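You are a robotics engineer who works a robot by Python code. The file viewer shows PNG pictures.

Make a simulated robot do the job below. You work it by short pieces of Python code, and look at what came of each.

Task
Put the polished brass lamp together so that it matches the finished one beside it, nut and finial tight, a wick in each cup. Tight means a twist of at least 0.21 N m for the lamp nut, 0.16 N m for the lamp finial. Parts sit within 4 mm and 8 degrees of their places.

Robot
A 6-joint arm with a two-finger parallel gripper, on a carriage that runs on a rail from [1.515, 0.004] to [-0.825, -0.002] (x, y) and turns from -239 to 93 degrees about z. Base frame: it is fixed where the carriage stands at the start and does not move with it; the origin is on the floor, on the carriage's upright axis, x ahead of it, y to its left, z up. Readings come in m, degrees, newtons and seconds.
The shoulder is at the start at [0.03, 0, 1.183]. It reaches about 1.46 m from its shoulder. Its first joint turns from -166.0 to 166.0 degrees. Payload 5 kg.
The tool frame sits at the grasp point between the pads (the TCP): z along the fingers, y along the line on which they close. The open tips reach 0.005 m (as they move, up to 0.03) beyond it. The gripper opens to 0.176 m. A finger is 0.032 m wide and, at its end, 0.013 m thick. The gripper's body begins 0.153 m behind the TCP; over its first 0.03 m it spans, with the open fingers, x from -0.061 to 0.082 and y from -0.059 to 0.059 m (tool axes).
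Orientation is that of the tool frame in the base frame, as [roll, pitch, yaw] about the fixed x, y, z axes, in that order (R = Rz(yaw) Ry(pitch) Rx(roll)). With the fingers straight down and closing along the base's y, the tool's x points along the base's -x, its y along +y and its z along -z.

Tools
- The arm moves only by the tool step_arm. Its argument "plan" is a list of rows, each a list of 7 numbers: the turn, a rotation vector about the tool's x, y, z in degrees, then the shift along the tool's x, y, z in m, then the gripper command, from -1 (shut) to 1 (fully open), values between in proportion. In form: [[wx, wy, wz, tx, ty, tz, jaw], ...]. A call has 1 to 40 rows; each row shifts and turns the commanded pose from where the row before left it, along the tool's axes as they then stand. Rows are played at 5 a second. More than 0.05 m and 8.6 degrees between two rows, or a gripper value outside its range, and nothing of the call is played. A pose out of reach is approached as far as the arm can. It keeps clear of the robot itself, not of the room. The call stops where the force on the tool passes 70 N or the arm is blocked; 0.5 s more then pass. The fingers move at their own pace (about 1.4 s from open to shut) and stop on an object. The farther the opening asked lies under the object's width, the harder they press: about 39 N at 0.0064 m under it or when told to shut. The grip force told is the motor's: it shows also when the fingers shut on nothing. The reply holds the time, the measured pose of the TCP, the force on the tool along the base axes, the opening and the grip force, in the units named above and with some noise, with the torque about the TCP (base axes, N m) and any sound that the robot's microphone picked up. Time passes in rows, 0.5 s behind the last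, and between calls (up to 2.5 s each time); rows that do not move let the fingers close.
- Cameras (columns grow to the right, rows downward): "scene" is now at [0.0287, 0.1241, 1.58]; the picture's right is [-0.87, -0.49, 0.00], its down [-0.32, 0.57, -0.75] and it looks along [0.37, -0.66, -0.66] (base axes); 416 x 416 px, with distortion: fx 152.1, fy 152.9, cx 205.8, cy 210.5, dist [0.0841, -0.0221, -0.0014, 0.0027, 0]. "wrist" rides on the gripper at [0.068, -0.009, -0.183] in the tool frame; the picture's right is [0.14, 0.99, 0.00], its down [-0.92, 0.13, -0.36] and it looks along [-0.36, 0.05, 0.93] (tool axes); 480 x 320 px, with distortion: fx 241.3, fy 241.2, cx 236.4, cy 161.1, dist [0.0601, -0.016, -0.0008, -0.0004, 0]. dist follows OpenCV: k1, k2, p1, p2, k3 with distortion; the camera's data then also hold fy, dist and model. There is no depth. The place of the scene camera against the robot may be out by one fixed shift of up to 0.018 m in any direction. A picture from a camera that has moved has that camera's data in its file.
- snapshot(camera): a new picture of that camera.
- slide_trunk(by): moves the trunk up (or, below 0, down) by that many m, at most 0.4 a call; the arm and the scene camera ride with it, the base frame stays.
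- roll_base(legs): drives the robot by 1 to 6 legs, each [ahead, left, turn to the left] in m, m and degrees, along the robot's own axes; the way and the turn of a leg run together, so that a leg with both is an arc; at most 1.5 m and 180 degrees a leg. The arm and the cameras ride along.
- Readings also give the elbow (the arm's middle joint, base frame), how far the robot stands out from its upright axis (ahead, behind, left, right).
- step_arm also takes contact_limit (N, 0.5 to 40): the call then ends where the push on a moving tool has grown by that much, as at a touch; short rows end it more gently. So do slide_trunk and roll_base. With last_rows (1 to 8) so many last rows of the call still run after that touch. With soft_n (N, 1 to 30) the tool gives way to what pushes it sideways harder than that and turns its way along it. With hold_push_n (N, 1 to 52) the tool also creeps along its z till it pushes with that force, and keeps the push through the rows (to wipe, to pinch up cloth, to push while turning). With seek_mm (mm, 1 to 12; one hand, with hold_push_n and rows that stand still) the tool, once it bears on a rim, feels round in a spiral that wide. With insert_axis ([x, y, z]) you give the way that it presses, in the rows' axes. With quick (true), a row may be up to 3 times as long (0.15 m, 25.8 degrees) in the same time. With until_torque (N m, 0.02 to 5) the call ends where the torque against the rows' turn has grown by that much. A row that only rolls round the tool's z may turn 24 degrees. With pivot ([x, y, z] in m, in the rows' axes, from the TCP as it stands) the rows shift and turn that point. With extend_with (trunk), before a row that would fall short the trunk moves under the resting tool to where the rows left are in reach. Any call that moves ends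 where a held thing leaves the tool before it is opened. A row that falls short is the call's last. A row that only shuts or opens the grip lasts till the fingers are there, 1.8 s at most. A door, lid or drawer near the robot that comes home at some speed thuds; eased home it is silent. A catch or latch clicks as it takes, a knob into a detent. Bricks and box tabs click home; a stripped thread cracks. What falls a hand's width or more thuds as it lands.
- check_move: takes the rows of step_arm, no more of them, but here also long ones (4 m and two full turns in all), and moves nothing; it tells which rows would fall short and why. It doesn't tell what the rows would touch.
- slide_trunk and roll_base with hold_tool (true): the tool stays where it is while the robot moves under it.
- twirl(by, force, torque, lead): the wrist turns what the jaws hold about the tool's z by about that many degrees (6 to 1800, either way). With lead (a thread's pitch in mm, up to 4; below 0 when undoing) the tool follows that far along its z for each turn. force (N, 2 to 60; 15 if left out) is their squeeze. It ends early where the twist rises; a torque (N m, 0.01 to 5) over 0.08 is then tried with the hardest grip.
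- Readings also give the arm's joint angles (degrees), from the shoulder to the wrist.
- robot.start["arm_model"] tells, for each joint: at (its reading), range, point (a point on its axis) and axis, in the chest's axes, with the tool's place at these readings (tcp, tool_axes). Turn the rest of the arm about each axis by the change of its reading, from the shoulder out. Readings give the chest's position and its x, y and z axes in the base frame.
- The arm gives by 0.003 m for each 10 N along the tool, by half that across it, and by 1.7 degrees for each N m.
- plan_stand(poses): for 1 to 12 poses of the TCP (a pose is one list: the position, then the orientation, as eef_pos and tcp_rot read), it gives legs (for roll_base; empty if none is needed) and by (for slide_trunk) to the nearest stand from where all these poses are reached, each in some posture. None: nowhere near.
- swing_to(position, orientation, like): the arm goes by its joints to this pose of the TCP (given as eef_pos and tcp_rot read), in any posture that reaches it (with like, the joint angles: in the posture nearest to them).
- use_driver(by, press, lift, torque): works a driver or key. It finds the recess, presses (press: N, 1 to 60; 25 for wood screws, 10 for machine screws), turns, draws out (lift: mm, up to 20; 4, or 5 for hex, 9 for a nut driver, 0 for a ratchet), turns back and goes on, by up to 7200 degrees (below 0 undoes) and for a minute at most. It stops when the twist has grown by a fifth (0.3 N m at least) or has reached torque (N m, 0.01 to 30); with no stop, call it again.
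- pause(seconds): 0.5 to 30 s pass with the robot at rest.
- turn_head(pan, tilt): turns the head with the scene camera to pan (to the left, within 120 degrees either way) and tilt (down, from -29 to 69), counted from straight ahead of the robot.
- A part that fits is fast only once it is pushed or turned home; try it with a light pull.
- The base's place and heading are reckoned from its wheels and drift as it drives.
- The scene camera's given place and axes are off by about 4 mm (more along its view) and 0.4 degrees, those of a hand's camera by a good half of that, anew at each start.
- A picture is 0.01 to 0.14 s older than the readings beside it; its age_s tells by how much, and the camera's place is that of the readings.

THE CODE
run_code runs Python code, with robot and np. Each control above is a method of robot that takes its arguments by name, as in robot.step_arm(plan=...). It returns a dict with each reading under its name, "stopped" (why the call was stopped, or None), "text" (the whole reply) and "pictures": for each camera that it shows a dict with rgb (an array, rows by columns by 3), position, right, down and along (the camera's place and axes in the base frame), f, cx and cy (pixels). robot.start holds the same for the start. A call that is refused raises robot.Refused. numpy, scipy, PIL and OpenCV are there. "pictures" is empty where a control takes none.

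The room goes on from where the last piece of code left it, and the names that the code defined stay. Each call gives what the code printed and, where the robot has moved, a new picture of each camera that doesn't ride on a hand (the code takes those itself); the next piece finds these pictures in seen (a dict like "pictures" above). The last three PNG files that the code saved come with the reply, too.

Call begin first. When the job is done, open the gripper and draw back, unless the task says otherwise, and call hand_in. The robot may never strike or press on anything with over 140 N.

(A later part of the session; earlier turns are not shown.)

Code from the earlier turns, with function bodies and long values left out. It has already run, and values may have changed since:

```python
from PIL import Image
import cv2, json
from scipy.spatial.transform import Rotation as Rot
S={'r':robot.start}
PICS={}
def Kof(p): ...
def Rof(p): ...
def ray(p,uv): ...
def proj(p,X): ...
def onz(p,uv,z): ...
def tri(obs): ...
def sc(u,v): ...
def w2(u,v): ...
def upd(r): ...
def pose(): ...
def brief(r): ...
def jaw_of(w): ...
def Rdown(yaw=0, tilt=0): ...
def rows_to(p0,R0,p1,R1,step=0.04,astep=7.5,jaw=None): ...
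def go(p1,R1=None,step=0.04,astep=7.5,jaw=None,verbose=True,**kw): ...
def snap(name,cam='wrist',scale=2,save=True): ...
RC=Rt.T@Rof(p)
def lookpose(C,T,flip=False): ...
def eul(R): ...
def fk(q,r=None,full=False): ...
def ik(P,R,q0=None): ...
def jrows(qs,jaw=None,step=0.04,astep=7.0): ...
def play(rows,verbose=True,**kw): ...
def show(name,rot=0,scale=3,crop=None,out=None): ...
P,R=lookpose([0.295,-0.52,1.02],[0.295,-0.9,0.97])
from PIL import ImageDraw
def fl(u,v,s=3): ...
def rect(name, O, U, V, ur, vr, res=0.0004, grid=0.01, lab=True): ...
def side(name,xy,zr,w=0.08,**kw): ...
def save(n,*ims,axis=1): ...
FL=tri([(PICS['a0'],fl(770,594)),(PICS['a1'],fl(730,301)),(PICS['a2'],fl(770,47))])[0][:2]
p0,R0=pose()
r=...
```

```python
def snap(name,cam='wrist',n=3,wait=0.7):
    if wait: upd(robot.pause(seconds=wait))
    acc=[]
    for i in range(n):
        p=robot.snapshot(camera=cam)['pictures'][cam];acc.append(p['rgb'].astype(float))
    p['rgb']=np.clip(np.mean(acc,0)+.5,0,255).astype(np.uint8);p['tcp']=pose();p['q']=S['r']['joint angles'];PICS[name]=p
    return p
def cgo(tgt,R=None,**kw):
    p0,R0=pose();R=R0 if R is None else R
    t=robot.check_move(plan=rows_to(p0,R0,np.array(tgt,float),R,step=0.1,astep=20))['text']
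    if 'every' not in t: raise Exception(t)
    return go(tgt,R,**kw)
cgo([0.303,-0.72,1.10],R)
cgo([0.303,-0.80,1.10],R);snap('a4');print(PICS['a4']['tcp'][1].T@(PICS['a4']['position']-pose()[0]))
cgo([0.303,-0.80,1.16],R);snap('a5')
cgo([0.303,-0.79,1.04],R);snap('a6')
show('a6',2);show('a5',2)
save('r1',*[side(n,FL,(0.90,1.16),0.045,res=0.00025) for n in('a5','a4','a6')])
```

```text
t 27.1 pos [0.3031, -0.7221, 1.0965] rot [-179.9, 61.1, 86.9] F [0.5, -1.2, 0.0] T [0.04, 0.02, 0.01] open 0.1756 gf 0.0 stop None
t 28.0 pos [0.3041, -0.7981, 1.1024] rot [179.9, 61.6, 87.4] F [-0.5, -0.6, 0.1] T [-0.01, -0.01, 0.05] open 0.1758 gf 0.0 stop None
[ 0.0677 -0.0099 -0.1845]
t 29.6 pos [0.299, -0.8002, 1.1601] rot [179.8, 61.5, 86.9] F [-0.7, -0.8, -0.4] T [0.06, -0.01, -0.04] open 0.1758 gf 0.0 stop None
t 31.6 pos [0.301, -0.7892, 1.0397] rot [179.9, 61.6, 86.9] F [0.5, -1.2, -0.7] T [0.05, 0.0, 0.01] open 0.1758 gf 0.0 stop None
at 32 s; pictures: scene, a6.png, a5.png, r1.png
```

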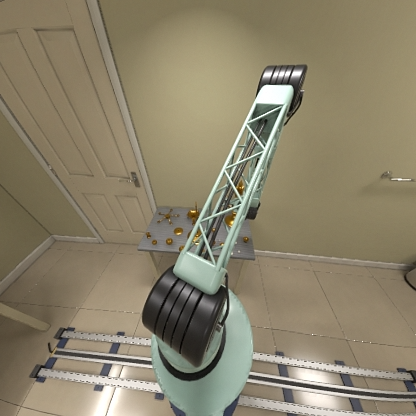

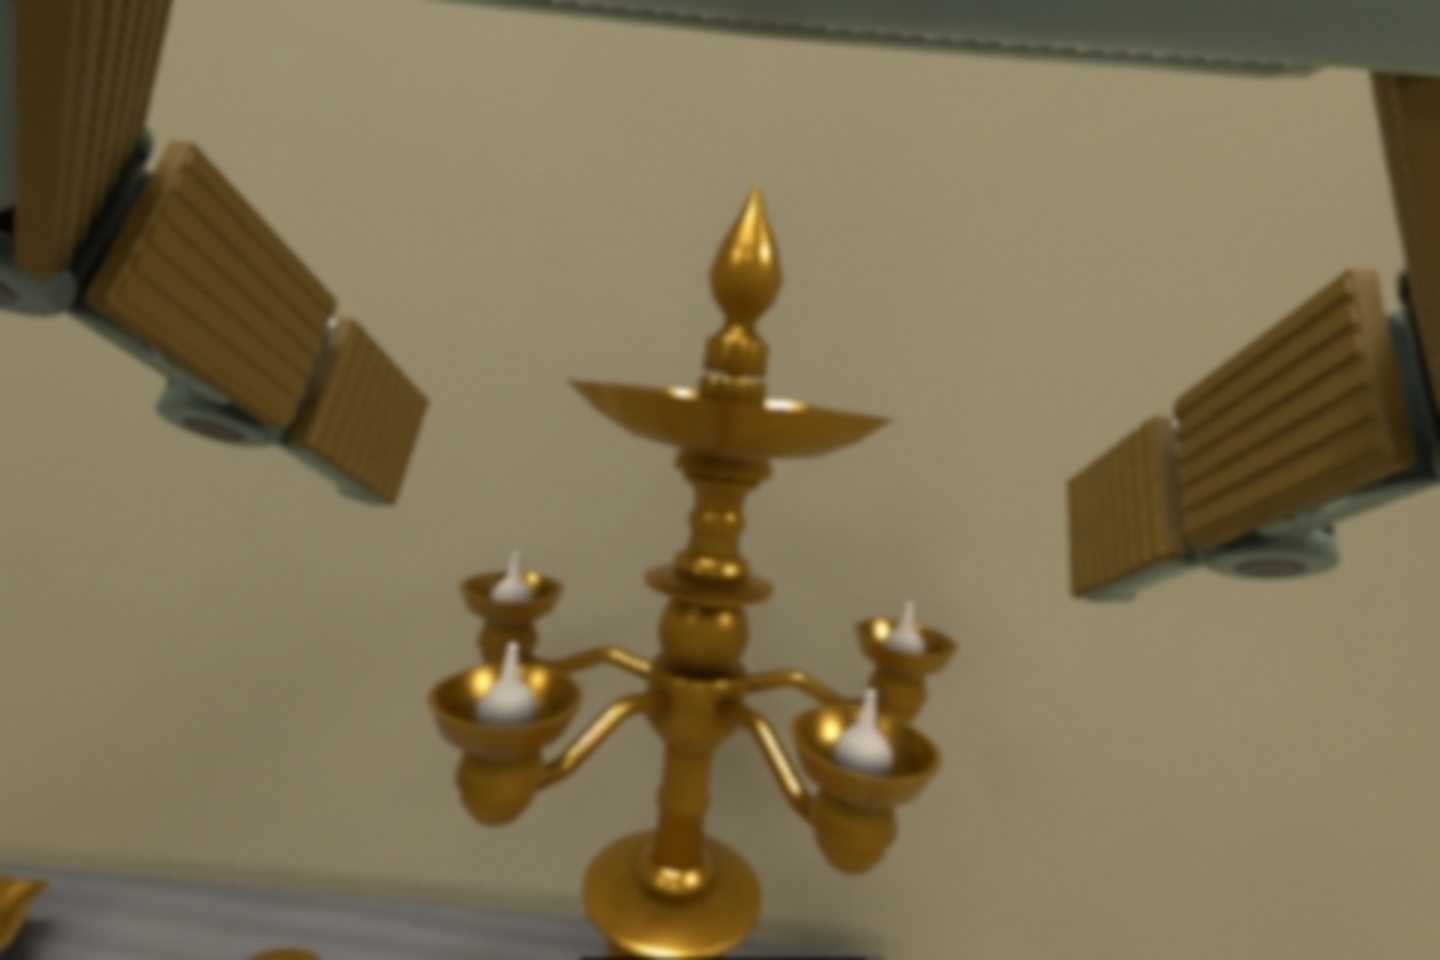

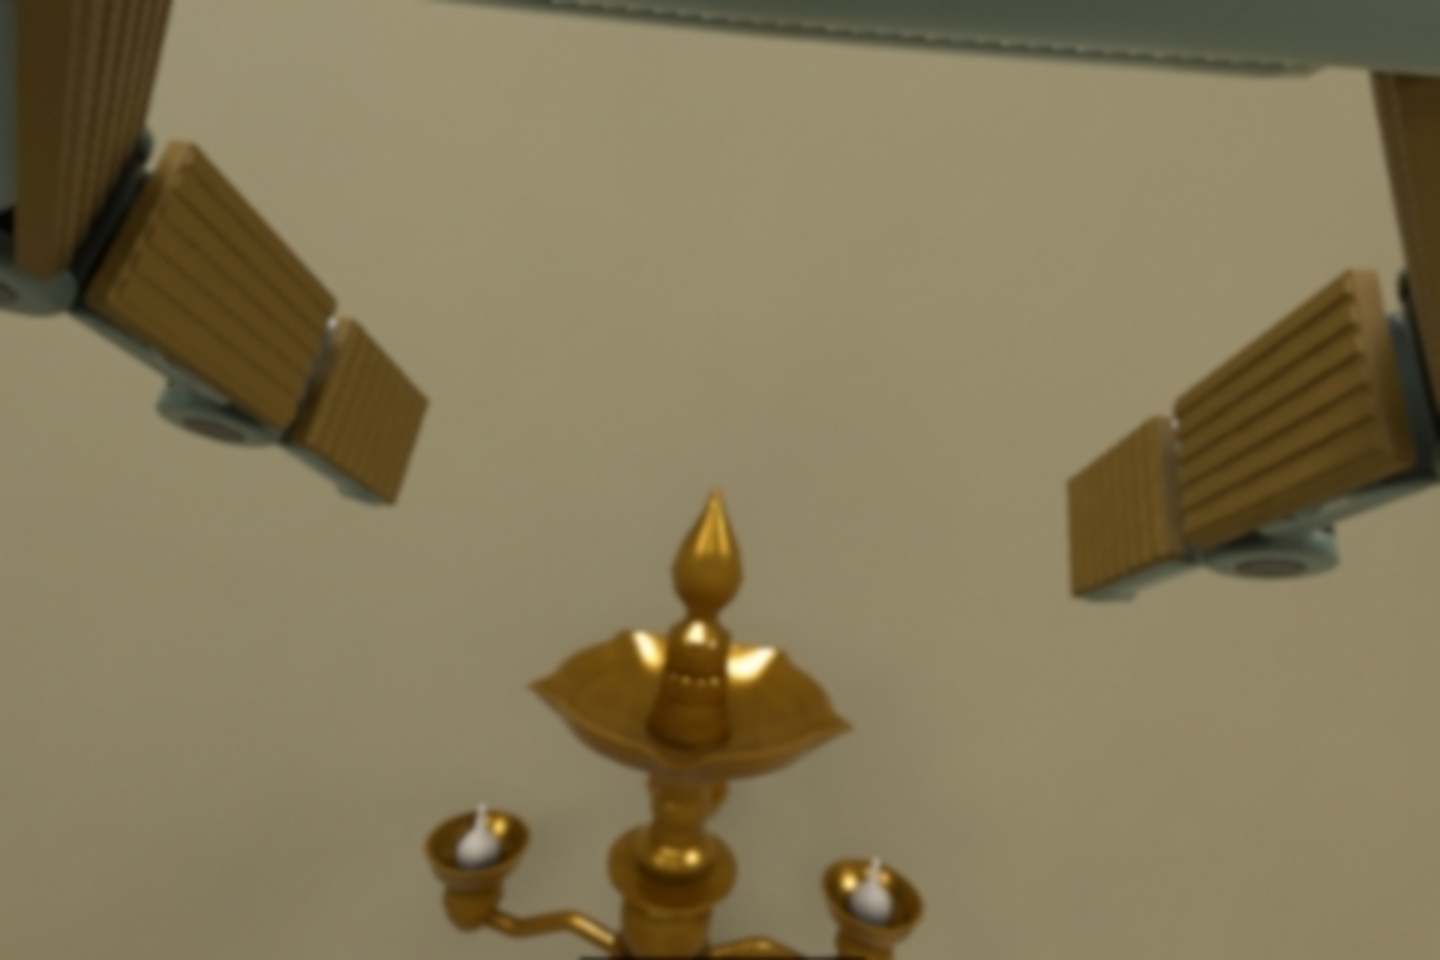

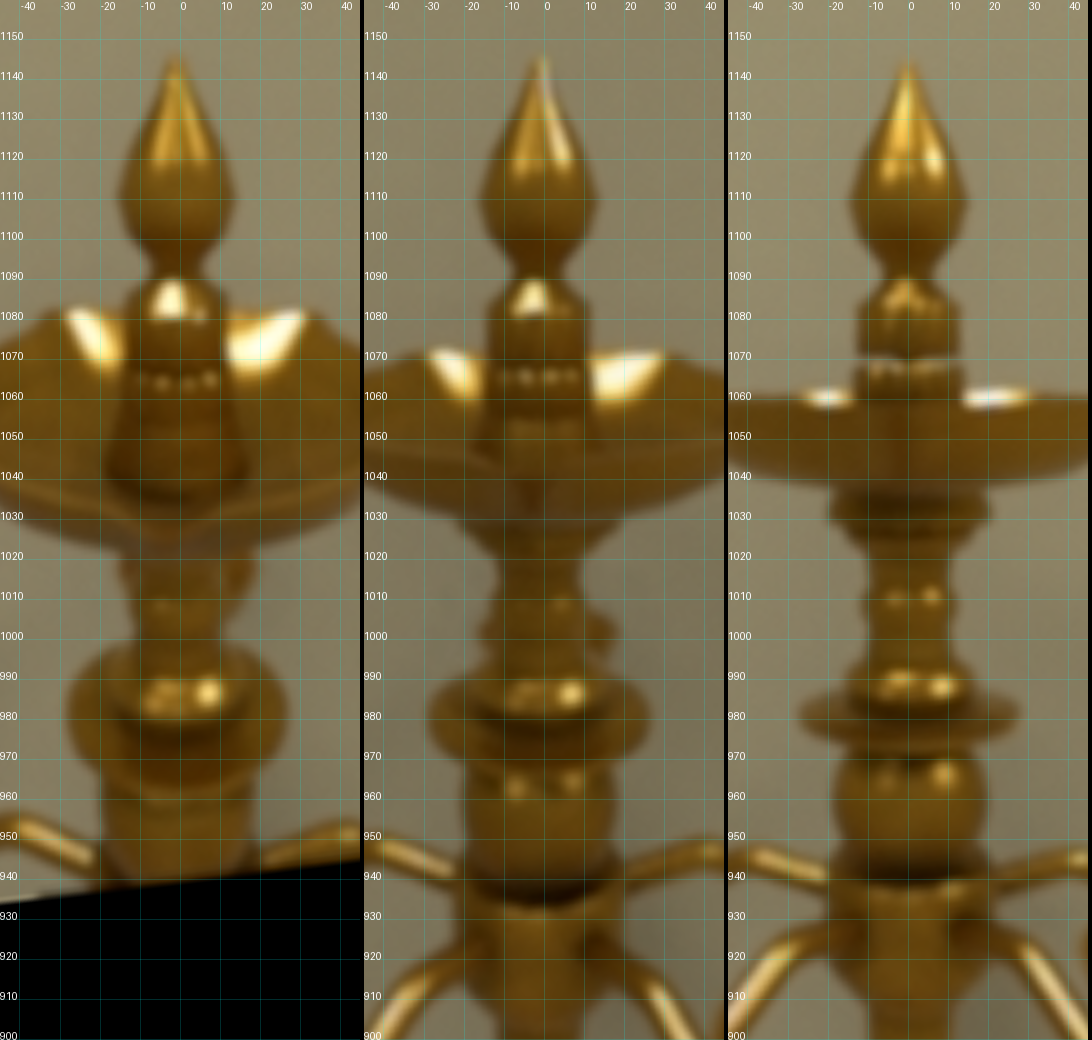

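```python
def camrel(n):
    p=PICS[n];pt,Rt=p['tcp'];return Rt.T@(p['position']-pt),Rot.from_matrix((Rt.T@Rof(p))@RC.T).as_rotvec(degrees=True)
for n in ['o1','a0','a1','a2','a3','a4','a5','a6']: print(n,*camrel(n),PICS[n]['position']-PICS[n]['tcp'][0]-PICS[n]['tcp'][1]@[0.068,-0.009,-0.183])
cgo([0.303,-0.73,1.08],R)
cgo([0.33,-0.75,1.35],R)
q=S['r']['joint angles'];print(q)
Rv=Rdown(-90,0)
qt=ik(np.array([0.32,-0.87,1.25]),Rv,[105,40,0,100,0,40,0]);print(qt)
qm=(np.array(q)+qt[0])/2;qm[4]=0;qm[5]=-12;print(fk(qm)[0])
rows=jrows([qm,qt[0]]);print(len(rows),robot.check_move(plan=rows)['text'])
```

```text
o1 [ 0.069  -0.0098 -0.1846] [-0.  0. -0.] [-0.0009 -0.0008  0.0016]
a0 [ 0.0659 -0.0108 -0.1833] [0.0951 0.0395 0.0008] [-0.0018 -0.0007  0.0019]
a1 [ 0.0679 -0.0091 -0.182 ] [0.0451 0.0932 0.0961] [-0.0001 -0.0009 -0.0004]
a2 [ 0.0666 -0.0095 -0.1833] [-0.2373  0.1187 -0.1366] [-0.0006 -0.0004  0.0013]
a3 [ 0.0667 -0.0093 -0.1842] [-0.0698  0.0391 -0.0277] [-0.0002  0.0005  0.0017]
a4 [ 0.0677 -0.0099 -0.1845] [-0.2339  0.0983  0.0236] [-0.0009  0.0012  0.001 ]
a5 [ 0.066  -0.0106 -0.1834] [-0.0738  0.09    0.0681] [-0.0017 -0.0005  0.0019]
a6 [ 0.0672 -0.0101 -0.1827] [-0.0399  0.0425  0.0464] [-0.0011 -0.0006  0.0005]
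t 33.2 pos [0.3022, -0.7295, 1.0811] rot [-179.6, 61.3, 87.4] F [-0.8, -1.2, -0.7] T [0.04, -0.02, 0.02] open 0.1758 gf 0.1 stop None
t 35.1 pos [0.3318, -0.7513, 1.3501] rot [179.0, 60.8, 86.5] F [0.3, -0.9, 0.0] T [0.08, 0.0, 0.04] open 0.1758 gf 0.0 stop None
[111.7, 21.2, 0.0, 136.6, -25.8, -40.3, 11.4]
(array([103.6,  42.3,   0. ,  79.2,  -0. ,  58.4, -13.3]), np.float64(0.0))
[ 0.2326 -0.9365  1.3369]
15 every row is in reach
at 35 s; pictures: scene
```

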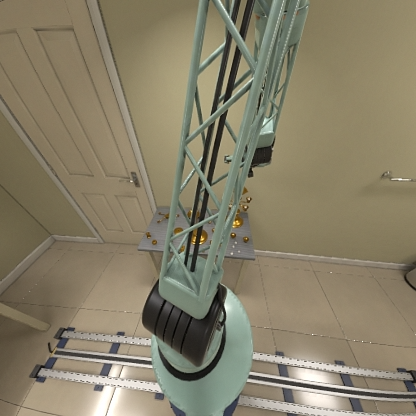

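```python
for uv in [(252,10),(266,428),(535,455),(628,60)]: print(onz(PICS['o1'],w2(*uv),0.725))
for uv in [(160,231),(628,291)]: print(onz(PICS['w0'],w2(*uv),0.725))
def pathinfo(rows):
    p,R=pose();P=[p]
    for r_ in rows:
        p=p+R@np.array(r_[3:6]);R=R@Rot.from_rotvec(r_[:3],degrees=True).as_matrix();P.append(p)
    P=np.array(P);return P.min(0),P.max(0)
qm=np.array([108,21,0,136,0,-15,0.]);qm2=np.array([106,22,0,120,0,20,-10.])
rows=jrows([qm,qm2,qt[0]]);print(len(rows),pathinfo(rows),robot.check_move(plan=rows)['text'])
```

```text
[ 0.4218 -1.0305  0.725 ]
[ 1.0687 -1.0226  0.725 ]
[ 1.0579 -0.5303  0.725 ]
[ 0.4042 -0.5295  0.725 ]
[ 0.1654 -1.0278  0.725 ]
[ 0.1605 -0.5381  0.725 ]
15 (array([ 0.3053, -0.8701,  1.2507]), array([ 0.3326, -0.6702,  1.3501])) every row is in reach
at 35 s; pictures: scene
```

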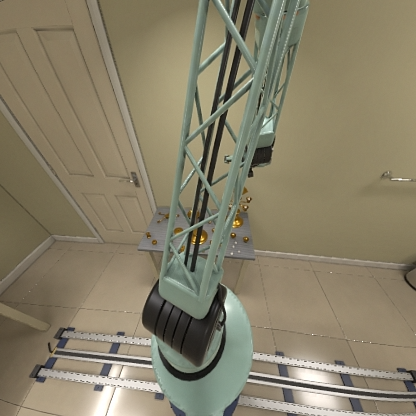

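```python
play(rows);snap('b0');print(S['r']['joint angles'])
def top(name,xr,yr,z,**kw): return rect(name,[0,0,z],[1,0,0],[0,1,0],xr,yr,**kw)
save('r1',top('b0',(0.17,0.44),(-1.03,-0.76),1.06),top('b0',(0.17,0.44),(-1.03,-0.76),0.975))
cgo([0.60,-0.80,1.20],Rv);snap('b1');show('b1',2)
```

```text
t 38.6 pos [0.3171, -0.8707, 1.2494] rot [-179.7, 0.4, 89.8] F [0.0, 0.4, -0.8] T [0.05, 0.01, -0.02] open 0.1758 gf 0.1 stop None
[103.7, 42.1, 0.0, 79.8, -0.2, 57.4, -13.0]
t 41.4 pos [0.601, -0.8013, 1.2018] rot [-179.4, 0.3, 90.1] F [-0.1, -0.5, 0.4] T [0.01, -0.02, 0.02] open 0.1758 gf 0.2 stop None
at 42 s; pictures: scene, r1.png, b1.png
```

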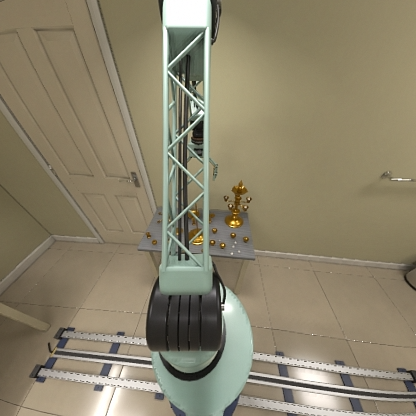

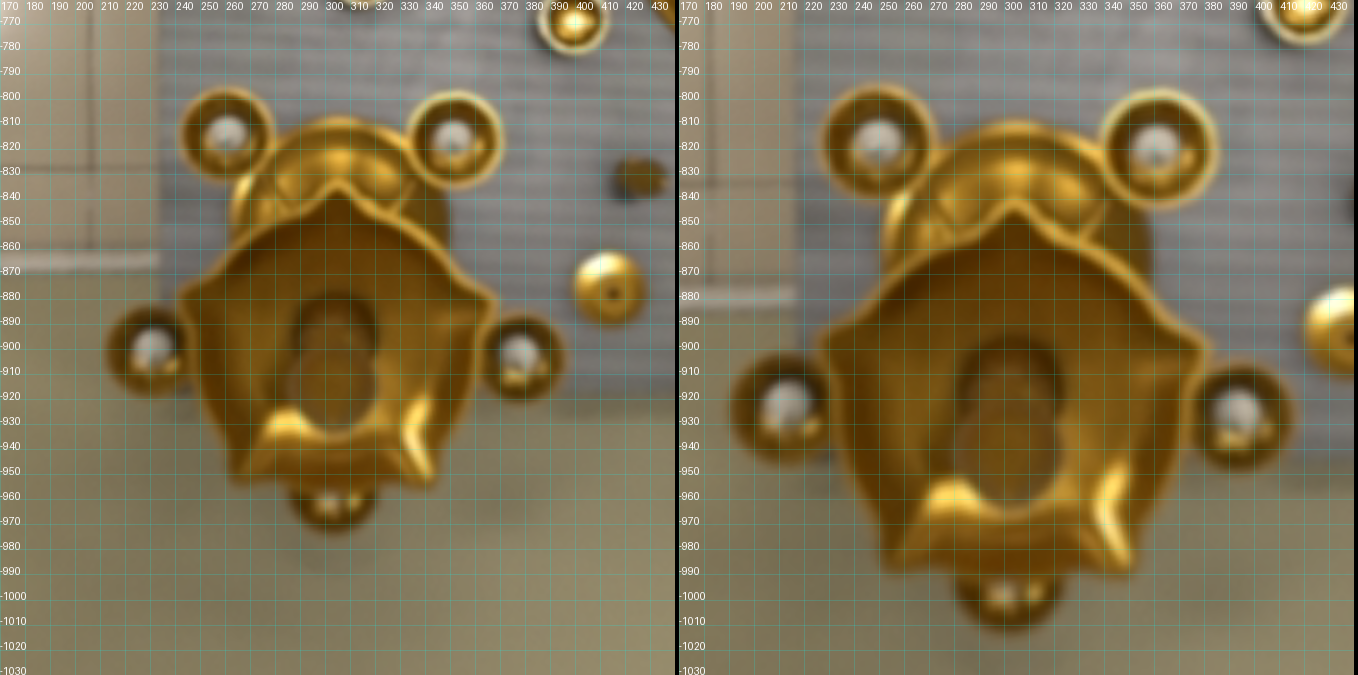

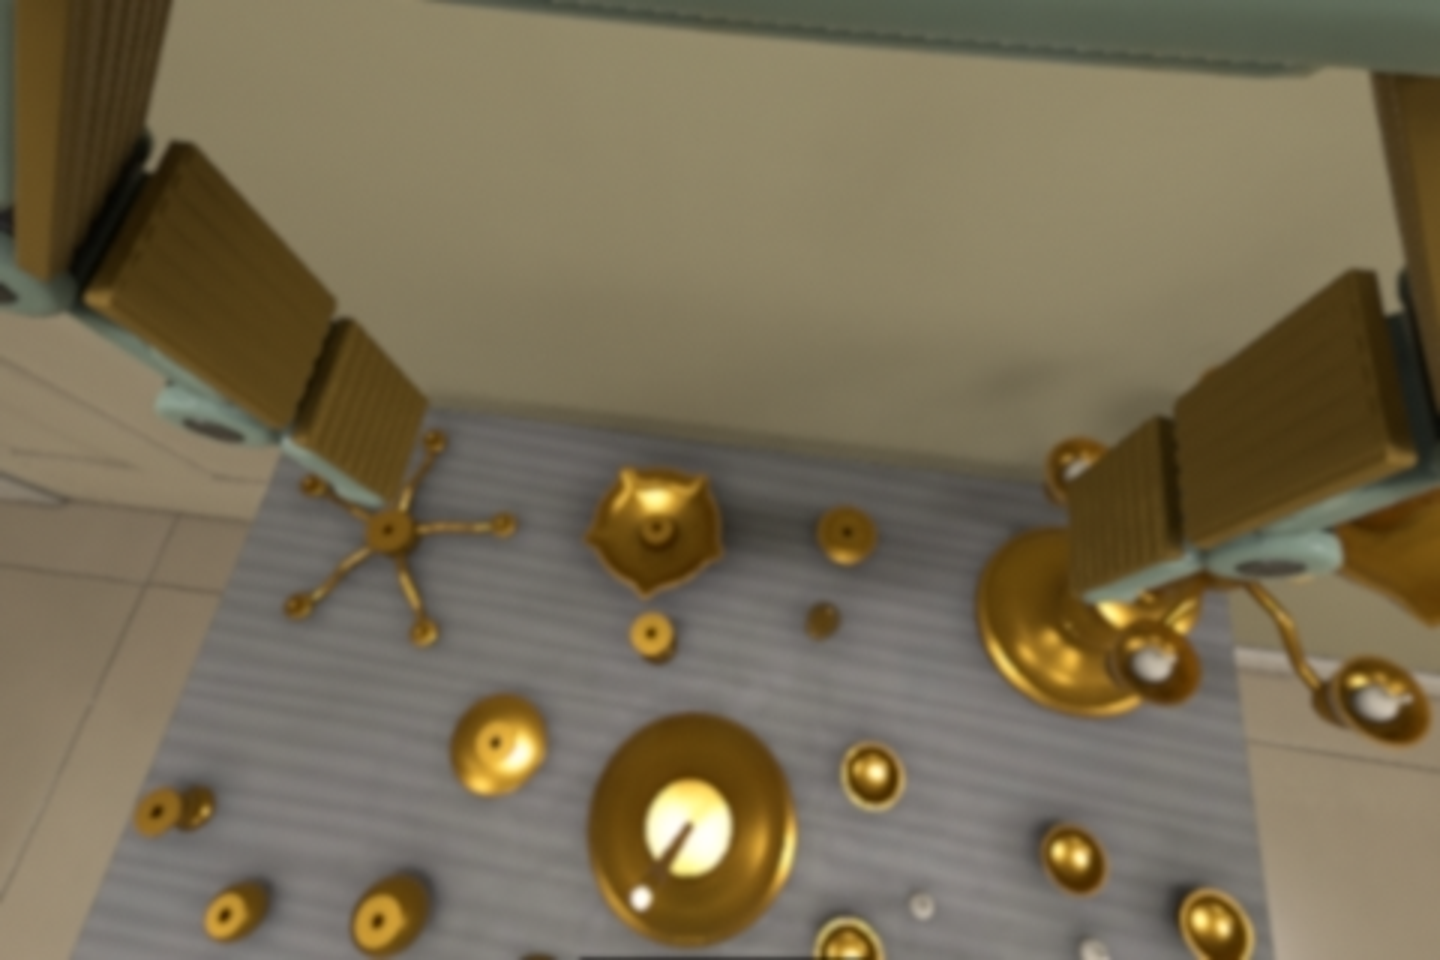

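```python
pairs={'rodtop':((498,258),(641,899)),'rodfoot':((488,205),(690,825)),'bigdisc':((448,304),(495,743)),'smalldisc':((311,94),(846,533)),'bowl':((324,225),(657,527)),'column':((387,230),(651,634)),'spider':((341,372),(389,530)),'bigball':((521,346),(378,921)),'smallball':((515,405),(225,915)),'baluster':((476,437),(157,811)),'cup1':((462,91),(873,775)),'wick1':((530,65),(922,906)),'finial':((372,118),(822,620))}
MAP={}
for k,(a,b) in pairs.items():
    X,res=tri([(PICS['o1'],w2(*a)),(PICS['b1'],fl(*b))]);MAP[k]=X;print(k,X,res)
for k,a,z in [('cone',(560,277),.75),('nut',(585,173),.735),('cup2',(550,114),.755),('cup3',(579,50),.755)]:
    MAP[k]=onz(PICS['o1'],w2(*a),z);print(k,MAP[k])
for k,a,z in [('cup4',(451,409),.755),('cup5',(488,334),.755),('wick2',(534,414),.735),('wick3',(504,396),.735),('wick4',(574,388),.735),('wick5',(584,431),.735)]:
    MAP[k]=onz(PICS['w0'],w2(*a),z);print(k,MAP[k])
```

```text
rodtop [ 0.6142 -0.6885  1.0899] [array([1.1, 0.8]), array([-1.4,  2.1])]
rodfoot [ 0.6128 -0.6888  0.7794] [array([0.5, 0.3]), array([-0.3,  0.7])]
bigdisc [ 0.7803 -0.7251  0.7459] [array([0.9, 0.6]), array([-0.9,  1.2])]
smalldisc [ 0.5069 -0.9562  0.7076] [array([1.3, 0. ]), array([0. , 1.2])]
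bowl [ 0.6908 -0.9369  0.7016] [array([ 0.8, -0.1]), array([0. , 0.8])]
column [ 0.6655 -0.8225  0.7932] [array([1.4, 0.3]), array([-0.4,  1.6])]
spider [ 0.9417 -0.8957  0.7136] [array([ 0.8, -0.2]), array([0.1, 0.9])]
bigball [ 0.8027 -0.6111  0.8243] [array([0.4, 0.6]), array([-1.1,  0.7])]
smallball [ 0.886  -0.6084  0.8521] [array([0.1, 0.4]), array([-0.8,  0.2])]
baluster [ 0.9488 -0.6583  0.8554] [array([-0.1,  0.7]), array([-1.3, -0.1])]
cup1 [ 0.4744 -0.7438  0.7493] [array([1.1, 0.4]), array([-0.3,  1.3])]
wick1 [ 0.4305 -0.6585  0.7393] [array([0.9, 0.5]), array([-0.4,  1.2])]
finial [ 0.5249 -0.8635  0.7368] [array([1.3, 0.2]), array([-0.1,  1.3])]
cone [ 0.7081 -0.5611  0.75  ]
nut [ 0.5531 -0.555   0.735 ]
cup2 [ 0.4848 -0.6244  0.755 ]
cup3 [ 0.4065 -0.6029  0.755 ]
cup4 [ 0.3152 -0.7106  0.755 ]
cup5 [ 0.2191 -0.683   0.755 ]
wick2 [ 0.3205 -0.6124  0.735 ]
wick3 [ 0.3017 -0.6512  0.735 ]
wick4 [ 0.28   -0.5733  0.735 ]
wick5 [ 0.335  -0.5495  0.735 ]
at 42 s; pictures: none, as the robot has not moved
```

```python
ROD=np.array([0.613,-0.6887]);TZ=0.725
def cyl(xy,r,z0,z1,ds=0.008):
    n=max(1,int(2*np.pi*r/ds));a=np.arange(n)*2*np.pi/n;zs=np.linspace(z0,z1,max(2,int((z1-z0)/ds)+1))
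    P=[[xy[0]+r*np.cos(t),xy[1]+r*np.sin(t),z] for t in a for z in zs]
    for rr in np.arange(0,r,ds):
        n=max(1,int(2*np.pi*rr/ds));P+=[[xy[0]+rr*np.cos(t),xy[1]+rr*np.sin(t),z1] for t in np.arange(n)*2*np.pi/n]
    return np.array(P)
OBS={'rod':cyl(ROD,0.005,0.76,1.085),'base':np.r_[cyl(ROD,0.085,TZ,0.742),cyl(ROD,0.06,TZ,0.76)],
     'lamp':np.r_[cyl(FL,0.12,0.91,1.0,.015),cyl(FL,0.068,1.03,1.065,.015),cyl(FL,0.015,1.06,1.147),cyl(FL,0.085,TZ,0.76,.015),cyl(FL,0.04,TZ,0.9,.015)],
     'wall':np.array([[x,-1.04,z] for x in np.arange(0,1.3,.02) for z in np.arange(0.72,1.7,.02)])}
def boxd(P,lo,hi):
    return np.linalg.norm(np.maximum(np.maximum(np.array(lo)-P,P-np.array(hi)),0),axis=1)
def clear(p,R,w=None,skip=()):
    if w is None: w=(S['jaw']+1)/2*0.176
    out={}
    for k,O in OBS.items():
        if k in skip: continue
        P=(O-p)@R
        body=np.minimum(boxd(P,[-0.061,-0.06,-0.19],[0.082,0.06,-0.153]),boxd(P,[-0.065,-0.07,-0.40],[0.065,0.07,-0.18]))
        cam=boxd(P,[0.04,-0.045,-0.235],[0.10,0.03,-0.165])
        A=P.copy();A[:,1]=abs(A[:,1])
        fing=np.minimum(boxd(A,[-0.017,w/2,-0.03],[0.017,w/2+0.015,0.028]),boxd(A,[-0.02,w/2,-0.153],[0.02,max(w/2+0.04,0.07),-0.03]))
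        out[k]=(round(float(np.minimum(body,cam).min()),3),round(float(fing.min()),3))
    return out
def pathclear(rows,w=None,skip=()):
    p,R=pose();best={}
    for r_ in rows:
        for h in range(2):
            p=p+R@np.array(r_[3:6])/2
            Rh=R@Rot.from_rotvec(np.array(r_[:3])*(h+1)/2,degrees=True).as_matrix()
            for k,v in clear(p,Rh,w,skip).items(): best[k]=tuple(np.minimum(best.get(k,(9,9)),v).tolist())
        R=Rh
    return best
def sgo(tgt,R=None,margin=0.015,skip=(),w=None,**kw):
    p0,R0=pose();R=R0 if R is None else R
    rows=rows_to(p0,R0,np.array(tgt,float),R,step=0.03)
    b=pathclear(rows,w,skip);bad={k:v for k,v in b.items() if min(v)<margin}
    if bad: raise Exception('too near %s'%bad)
    return cgo(tgt,R,**kw)
sgo([0.87,-0.70,1.20],Rv)
sgo([0.87,-0.68,0.88],Rv);snap('c0');show('c0',2)
sgo([0.90,-0.88,0.88],Rv);snap('c1');show('c1',2)
```

```text
t 44.8 pos [0.8704, -0.6984, 1.199] rot [179.9, 0.0, 90.1] F [0.1, 0.5, 0.1] T [0.04, -0.03, 0.0] open 0.1758 gf 0.1 stop None
t 46.8 pos [0.8675, -0.6802, 0.8798] rot [180.0, -0.3, 90.1] F [-0.9, -0.1, 0.2] T [-0.15, -0.05, 0.01] open 0.1758 gf 0.0 stop None
t 49.1 pos [0.9016, -0.8774, 0.8795] rot [-179.7, -0.8, 89.6] F [-0.2, 0.5, -0.1] T [-0.04, 0.02, 0.03] open 0.1758 gf 0.2 stop None
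at 50 s; pictures: scene, c0.png, c1.png
```

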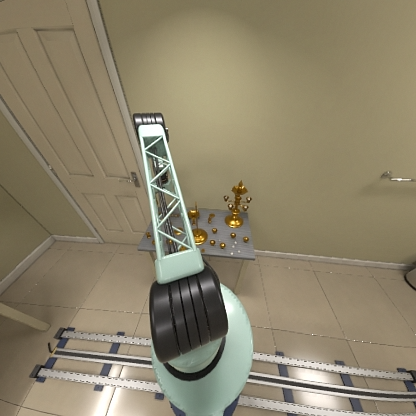

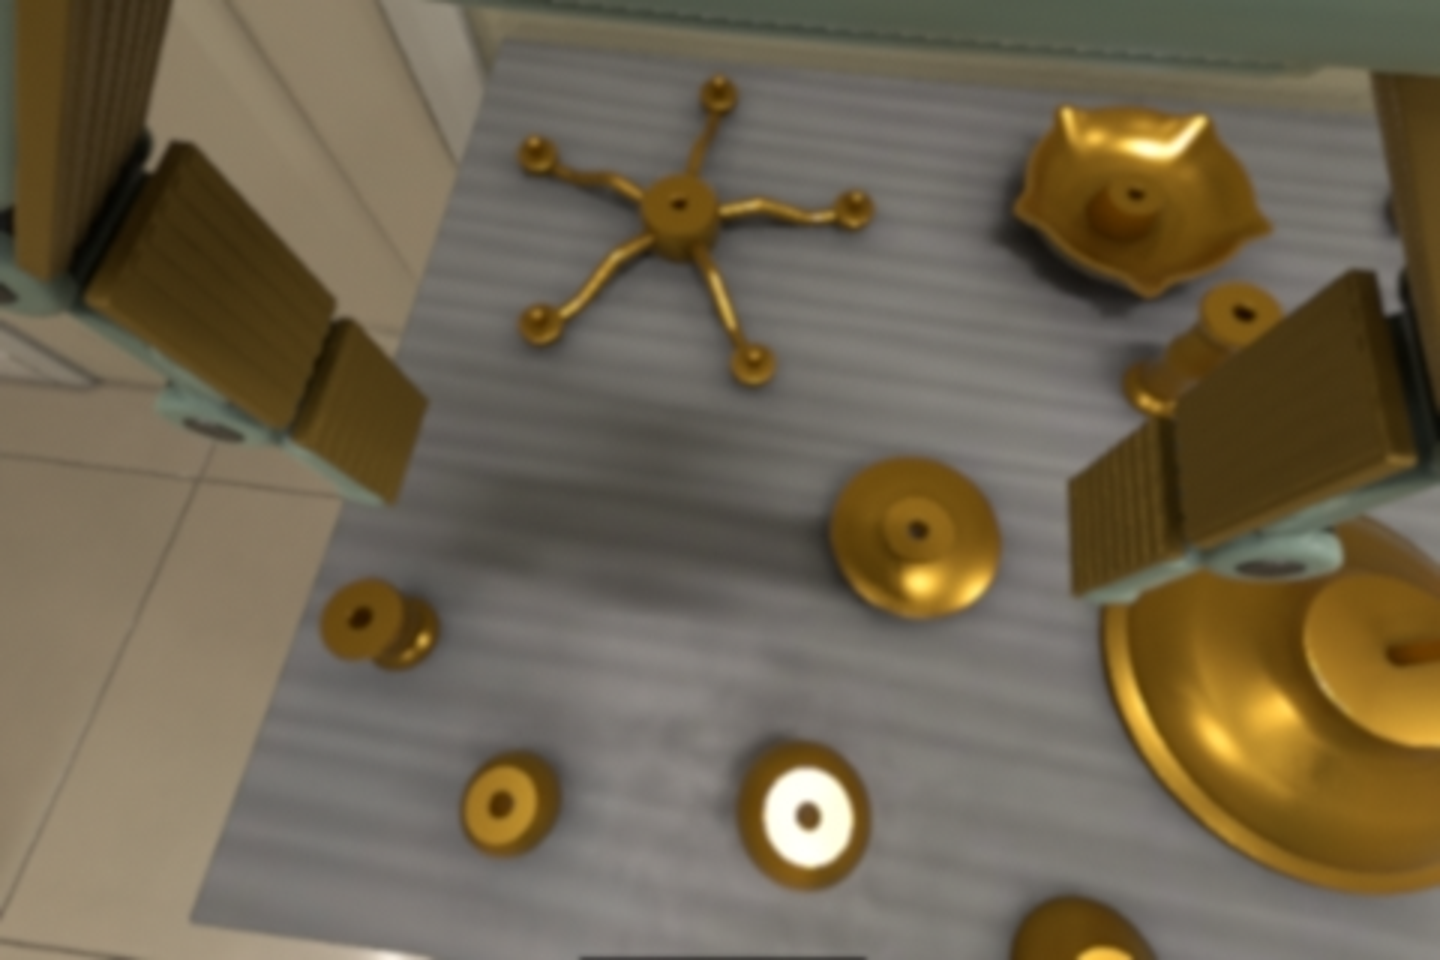

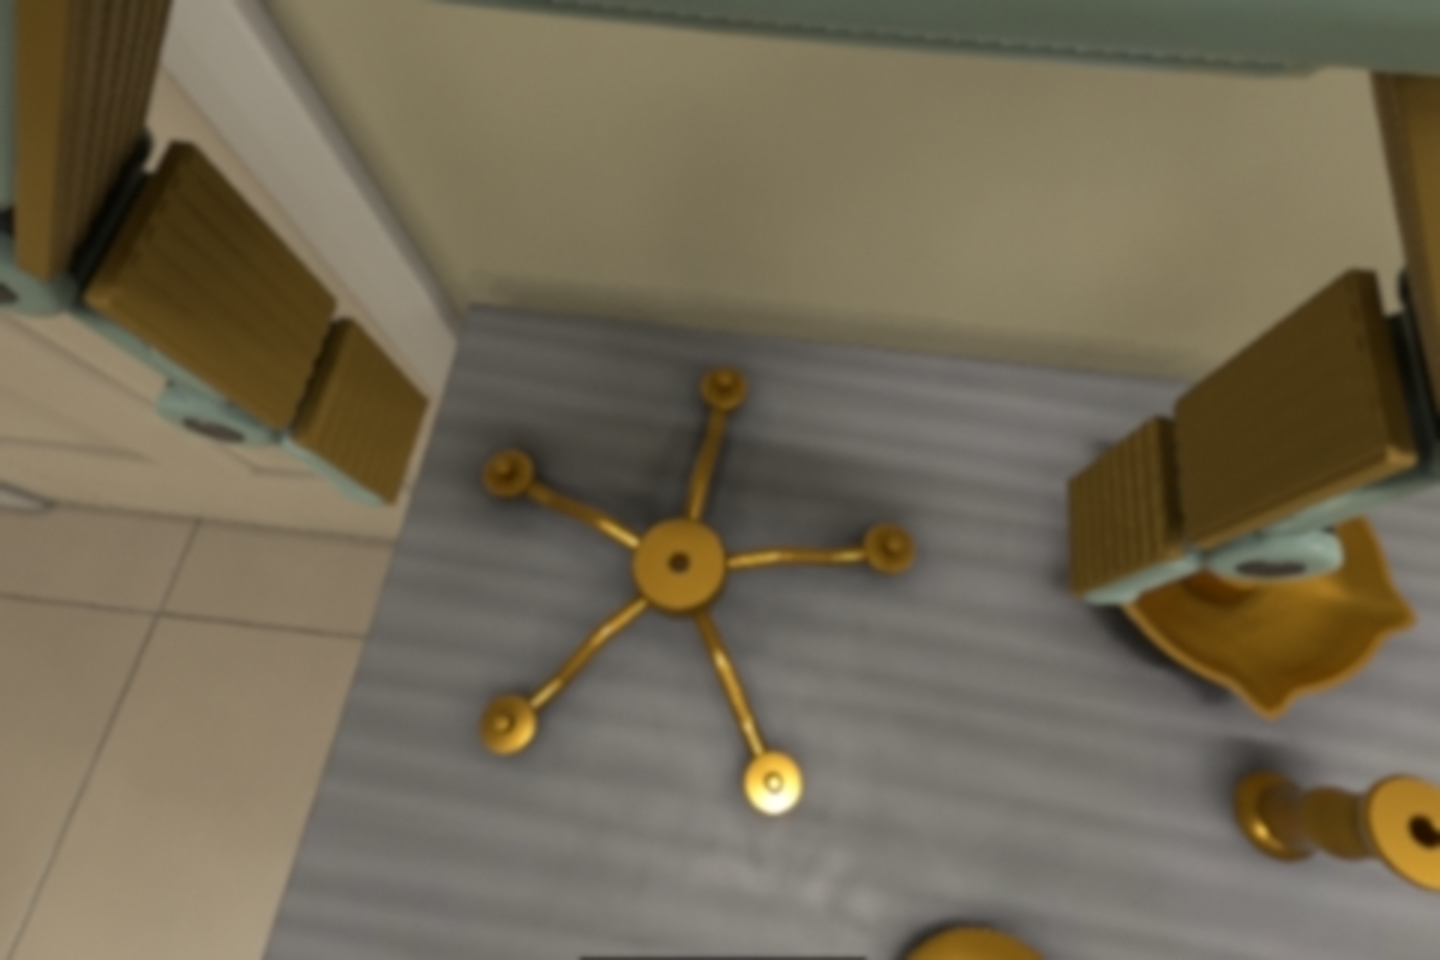

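```python
def Rt(az,tilt):
    # fingers lean toward azimuth az (deg), tilt from straight down, camera on the low side
    return Rdown(az,-tilt)
for P_,R_ in [([0.88,-0.74,0.83],Rt(-75,55)),([0.88,-0.55,0.80],Rt(-75,58)),([0.72,-0.52,0.80],Rt(-80,58)),([0.613,-0.689,1.12],Rt(-90,45)),([0.613,-0.689,0.78],Rt(-90,45))]:
    print(ik(np.array(P_),R_,[70,60,0,120,0,-60,0]))
print(S['r']['joint angles'])
```

```text
(array([ 59.6,  73.2,   0. , 121.8,  13.7, -69.5,   4.3]), np.float64(0.0))
(array([ 45.1,  83.1,   0. , 134.8,  25.3, -91.8,  18.1]), np.float64(0.0))
(array([  59.4,   91.7,    0. ,  144.1,   18.9, -111. ,   18.4]), np.float64(0.0))
(array([ 79.4,  37.9,   0. , 144. ,  10.6, -46.8,   0.5]), np.float64(0.0))
(array([ 79.4,  76.2,   0. , 131.4,   8.1, -72.2,   5.3]), np.float64(0.0))
[67.1, 68.0, 0.0, 71.7, -0.1, 40.4, 23.7]
at 50 s; pictures: none, as the robot has not moved
```

```python
SH=np.array([0.5256,0.0027])
def azof(p): return float(np.degrees(np.arctan2(p[1]-SH[1],p[0]-SH[0])))
def jgo(P,R,q0=None,via=(),margin=0.015,skip=(),w=None):
    q,c=ik(np.array(P,float),R,q0)
    assert c<1e-5,(q,c)
    rows=jrows(list(via)+[q]);b=pathclear(rows,w,skip);bad={k:v for k,v in b.items() if min(v)<margin}
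    if bad: raise Exception('too near %s'%bad)
    lo,hi=pathinfo(rows)
    if lo[2]<min(P[2],pose()[0][2])-0.02: raise Exception('dips %s'%lo)
    t=robot.check_move(plan=rows[:40])['text']
    if 'every' not in t: raise Exception(t)
    r=play(rows);print(r['joint angles'],q);return r
Pq=np.array([0.87,-0.72,0.95]);az=azof(Pq)
sgo(Pq,Rt(az,0))
sgo(Pq,Rt(az,55));print(S['r']['joint angles'])
sgo([0.885,-0.79,0.80],Rt(az-5,55));snap('c2');show('c2',2);print(S['r']['joint angles'])
sgo([0.87,-0.70,0.86],Rt(az-5,55))
sgo([0.85,-0.54,0.82],Rt(az-5,55));snap('c3');show('c3',2);print(S['r']['joint angles'])
```

```text
t 51.2 pos [0.8677, -0.7222, 0.953] rot [-179.7, 0.5, 115.7] F [-0.2, 0.0, 0.4] T [0.15, 0.05, -0.01] open 0.1758 gf 0.2 stop None
t 53.4 pos [0.87, -0.719, 0.9486] rot [179.8, 54.4, 115.3] F [-0.7, 0.8, -0.3] T [0.05, 0.0, 0.0] open 0.1758 gf 0.1 stop None
[64.7, 61.6, 0.0, 131.6, 0.1, -67.6, 0.2]
t 54.9 pos [0.8867, -0.79, 0.7971] rot [-180.0, 55.4, 110.5] F [-0.9, 0.2, 0.3] T [-0.09, -0.02, 0.0] open 0.1758 gf 0.1 stop None
[63.9, 75.7, 0.0, 114.9, 5.4, -65.6, 1.2]
t 56.7 pos [0.8668, -0.6996, 0.8613] rot [-180.0, 55.0, 110.4] F [0.4, 1.1, 0.3] T [0.03, -0.01, -0.01] open 0.1758 gf 0.1 stop None
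t 58.3 pos [0.8505, -0.5395, 0.8203] rot [179.9, 55.2, 110.5] F [-0.8, 0.0, 0.2] T [0.01, -0.01, -0.01] open 0.1758 gf 0.0 stop None
[51.6, 81.7, 0.0, 140.3, 14.9, -95.5, 12.1]
at 59 s; pictures: scene, c2.png, c3.png
```

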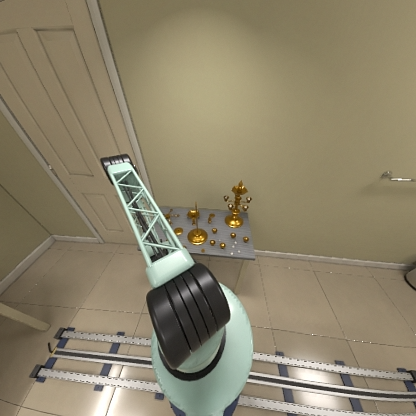

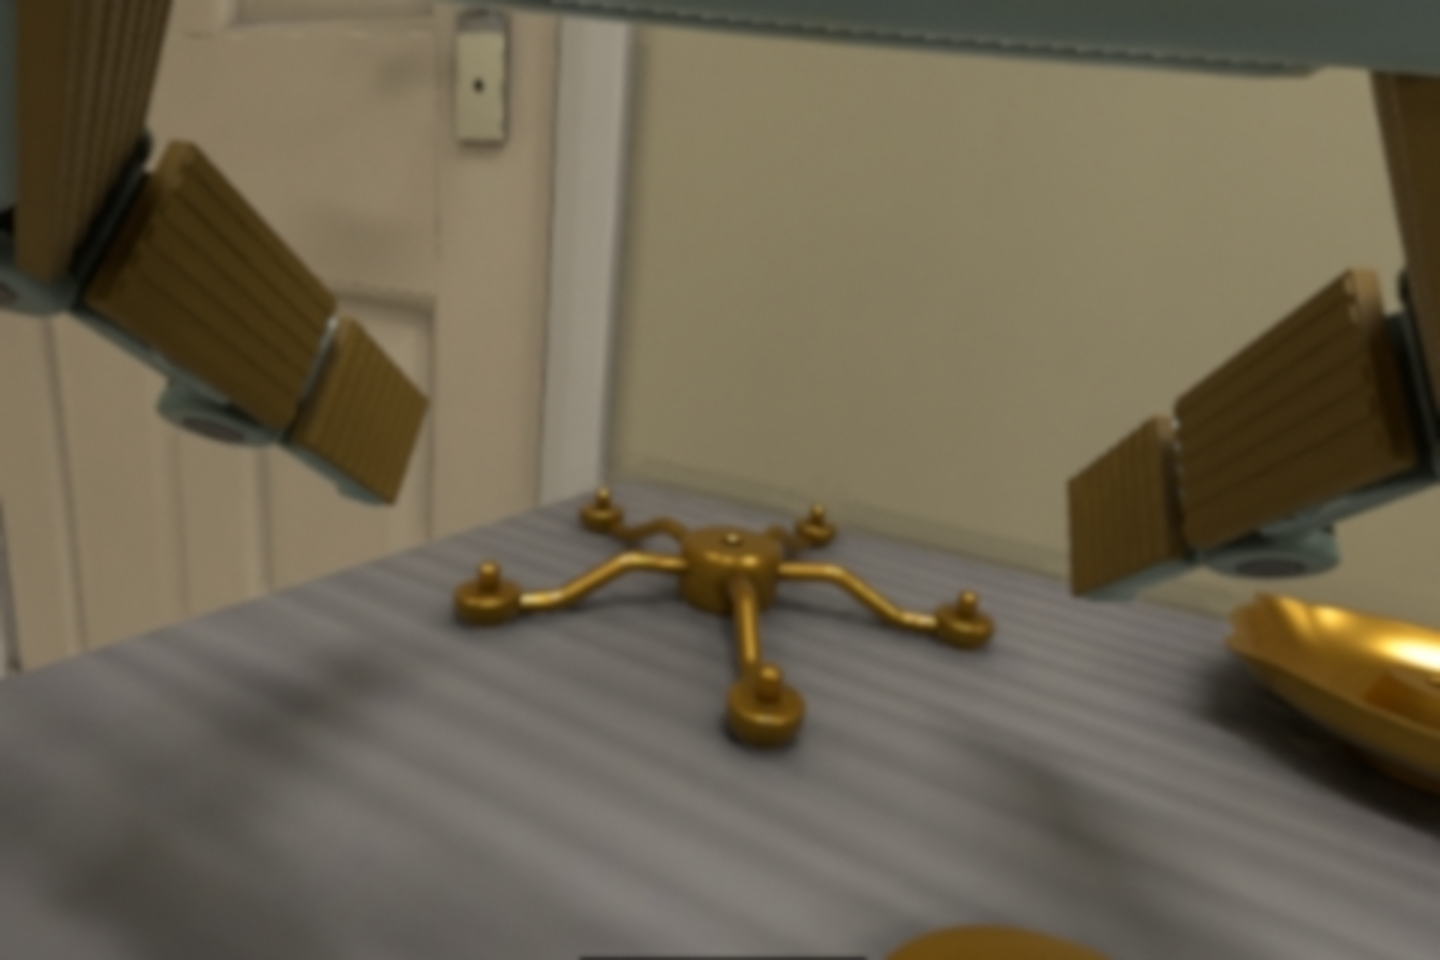

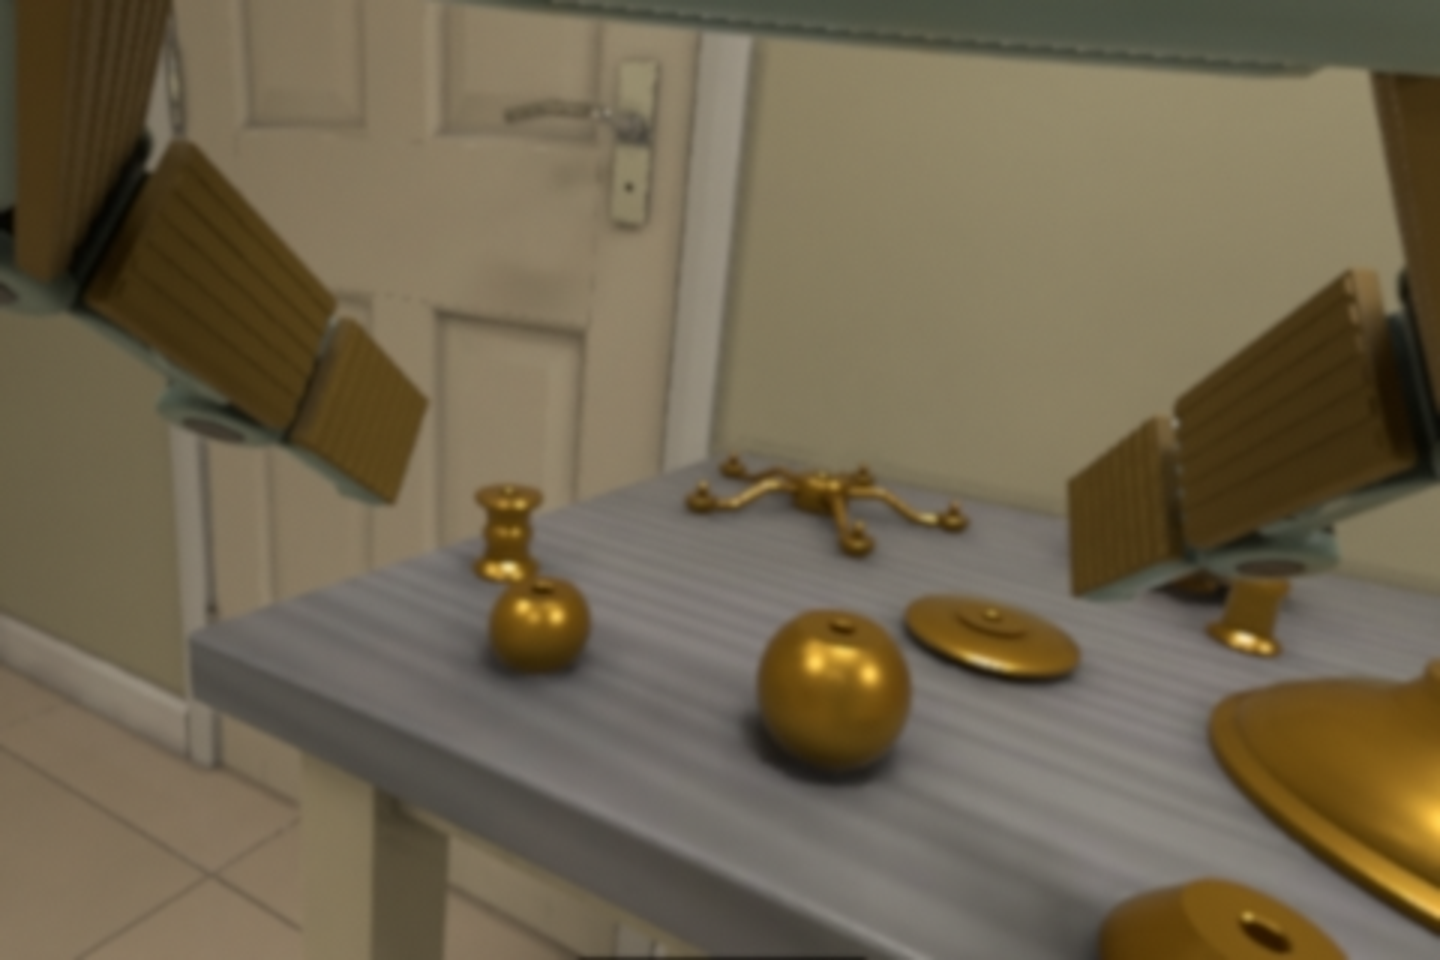

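```python
sgo([0.70,-0.535,0.80],Rt(-85,48));snap('c4');show('c4',2);print(S['r']['joint angles'])
sgo([0.50,-0.555,0.80],Rt(-95,45));snap('c5');show('c5',2);print(S['r']['joint angles'])
sgo([0.31,-0.56,0.79],Rt(-105,50));snap('c6');show('c6',2);print(S['r']['joint angles'])
```

```text
t 60.3 pos [0.703, -0.5358, 0.8005] rot [179.6, 47.8, 95.0] F [0.1, 0.8, -0.6] T [-0.12, -0.05, -0.01] open 0.1758 gf 0.2 stop None
[62.3, 83.0, 0.0, 144.9, 16.9, -93.0, 16.9]
t 62.6 pos [0.4971, -0.555, 0.7999] rot [-179.9, 45.3, 85.5] F [-0.8, 0.2, -0.2] T [0.0, -0.03, 0.05] open 0.1758 gf 0.0 stop None
[91.4, 83.2, 0.0, 146.4, 2.8, -94.9, 2.7]
t 64.7 pos [0.3093, -0.5606, 0.7868] rot [179.9, 49.8, 75.3] F [0.2, -0.5, -0.3] T [-0.03, 0.07, -0.04] open 0.1758 gf 0.1 stop None
[115.7, 83.5, 0.0, 141.3, -7.9, -94.0, -7.4]
at 65 s; pictures: scene, c4.png, c5.png, c6.png
```

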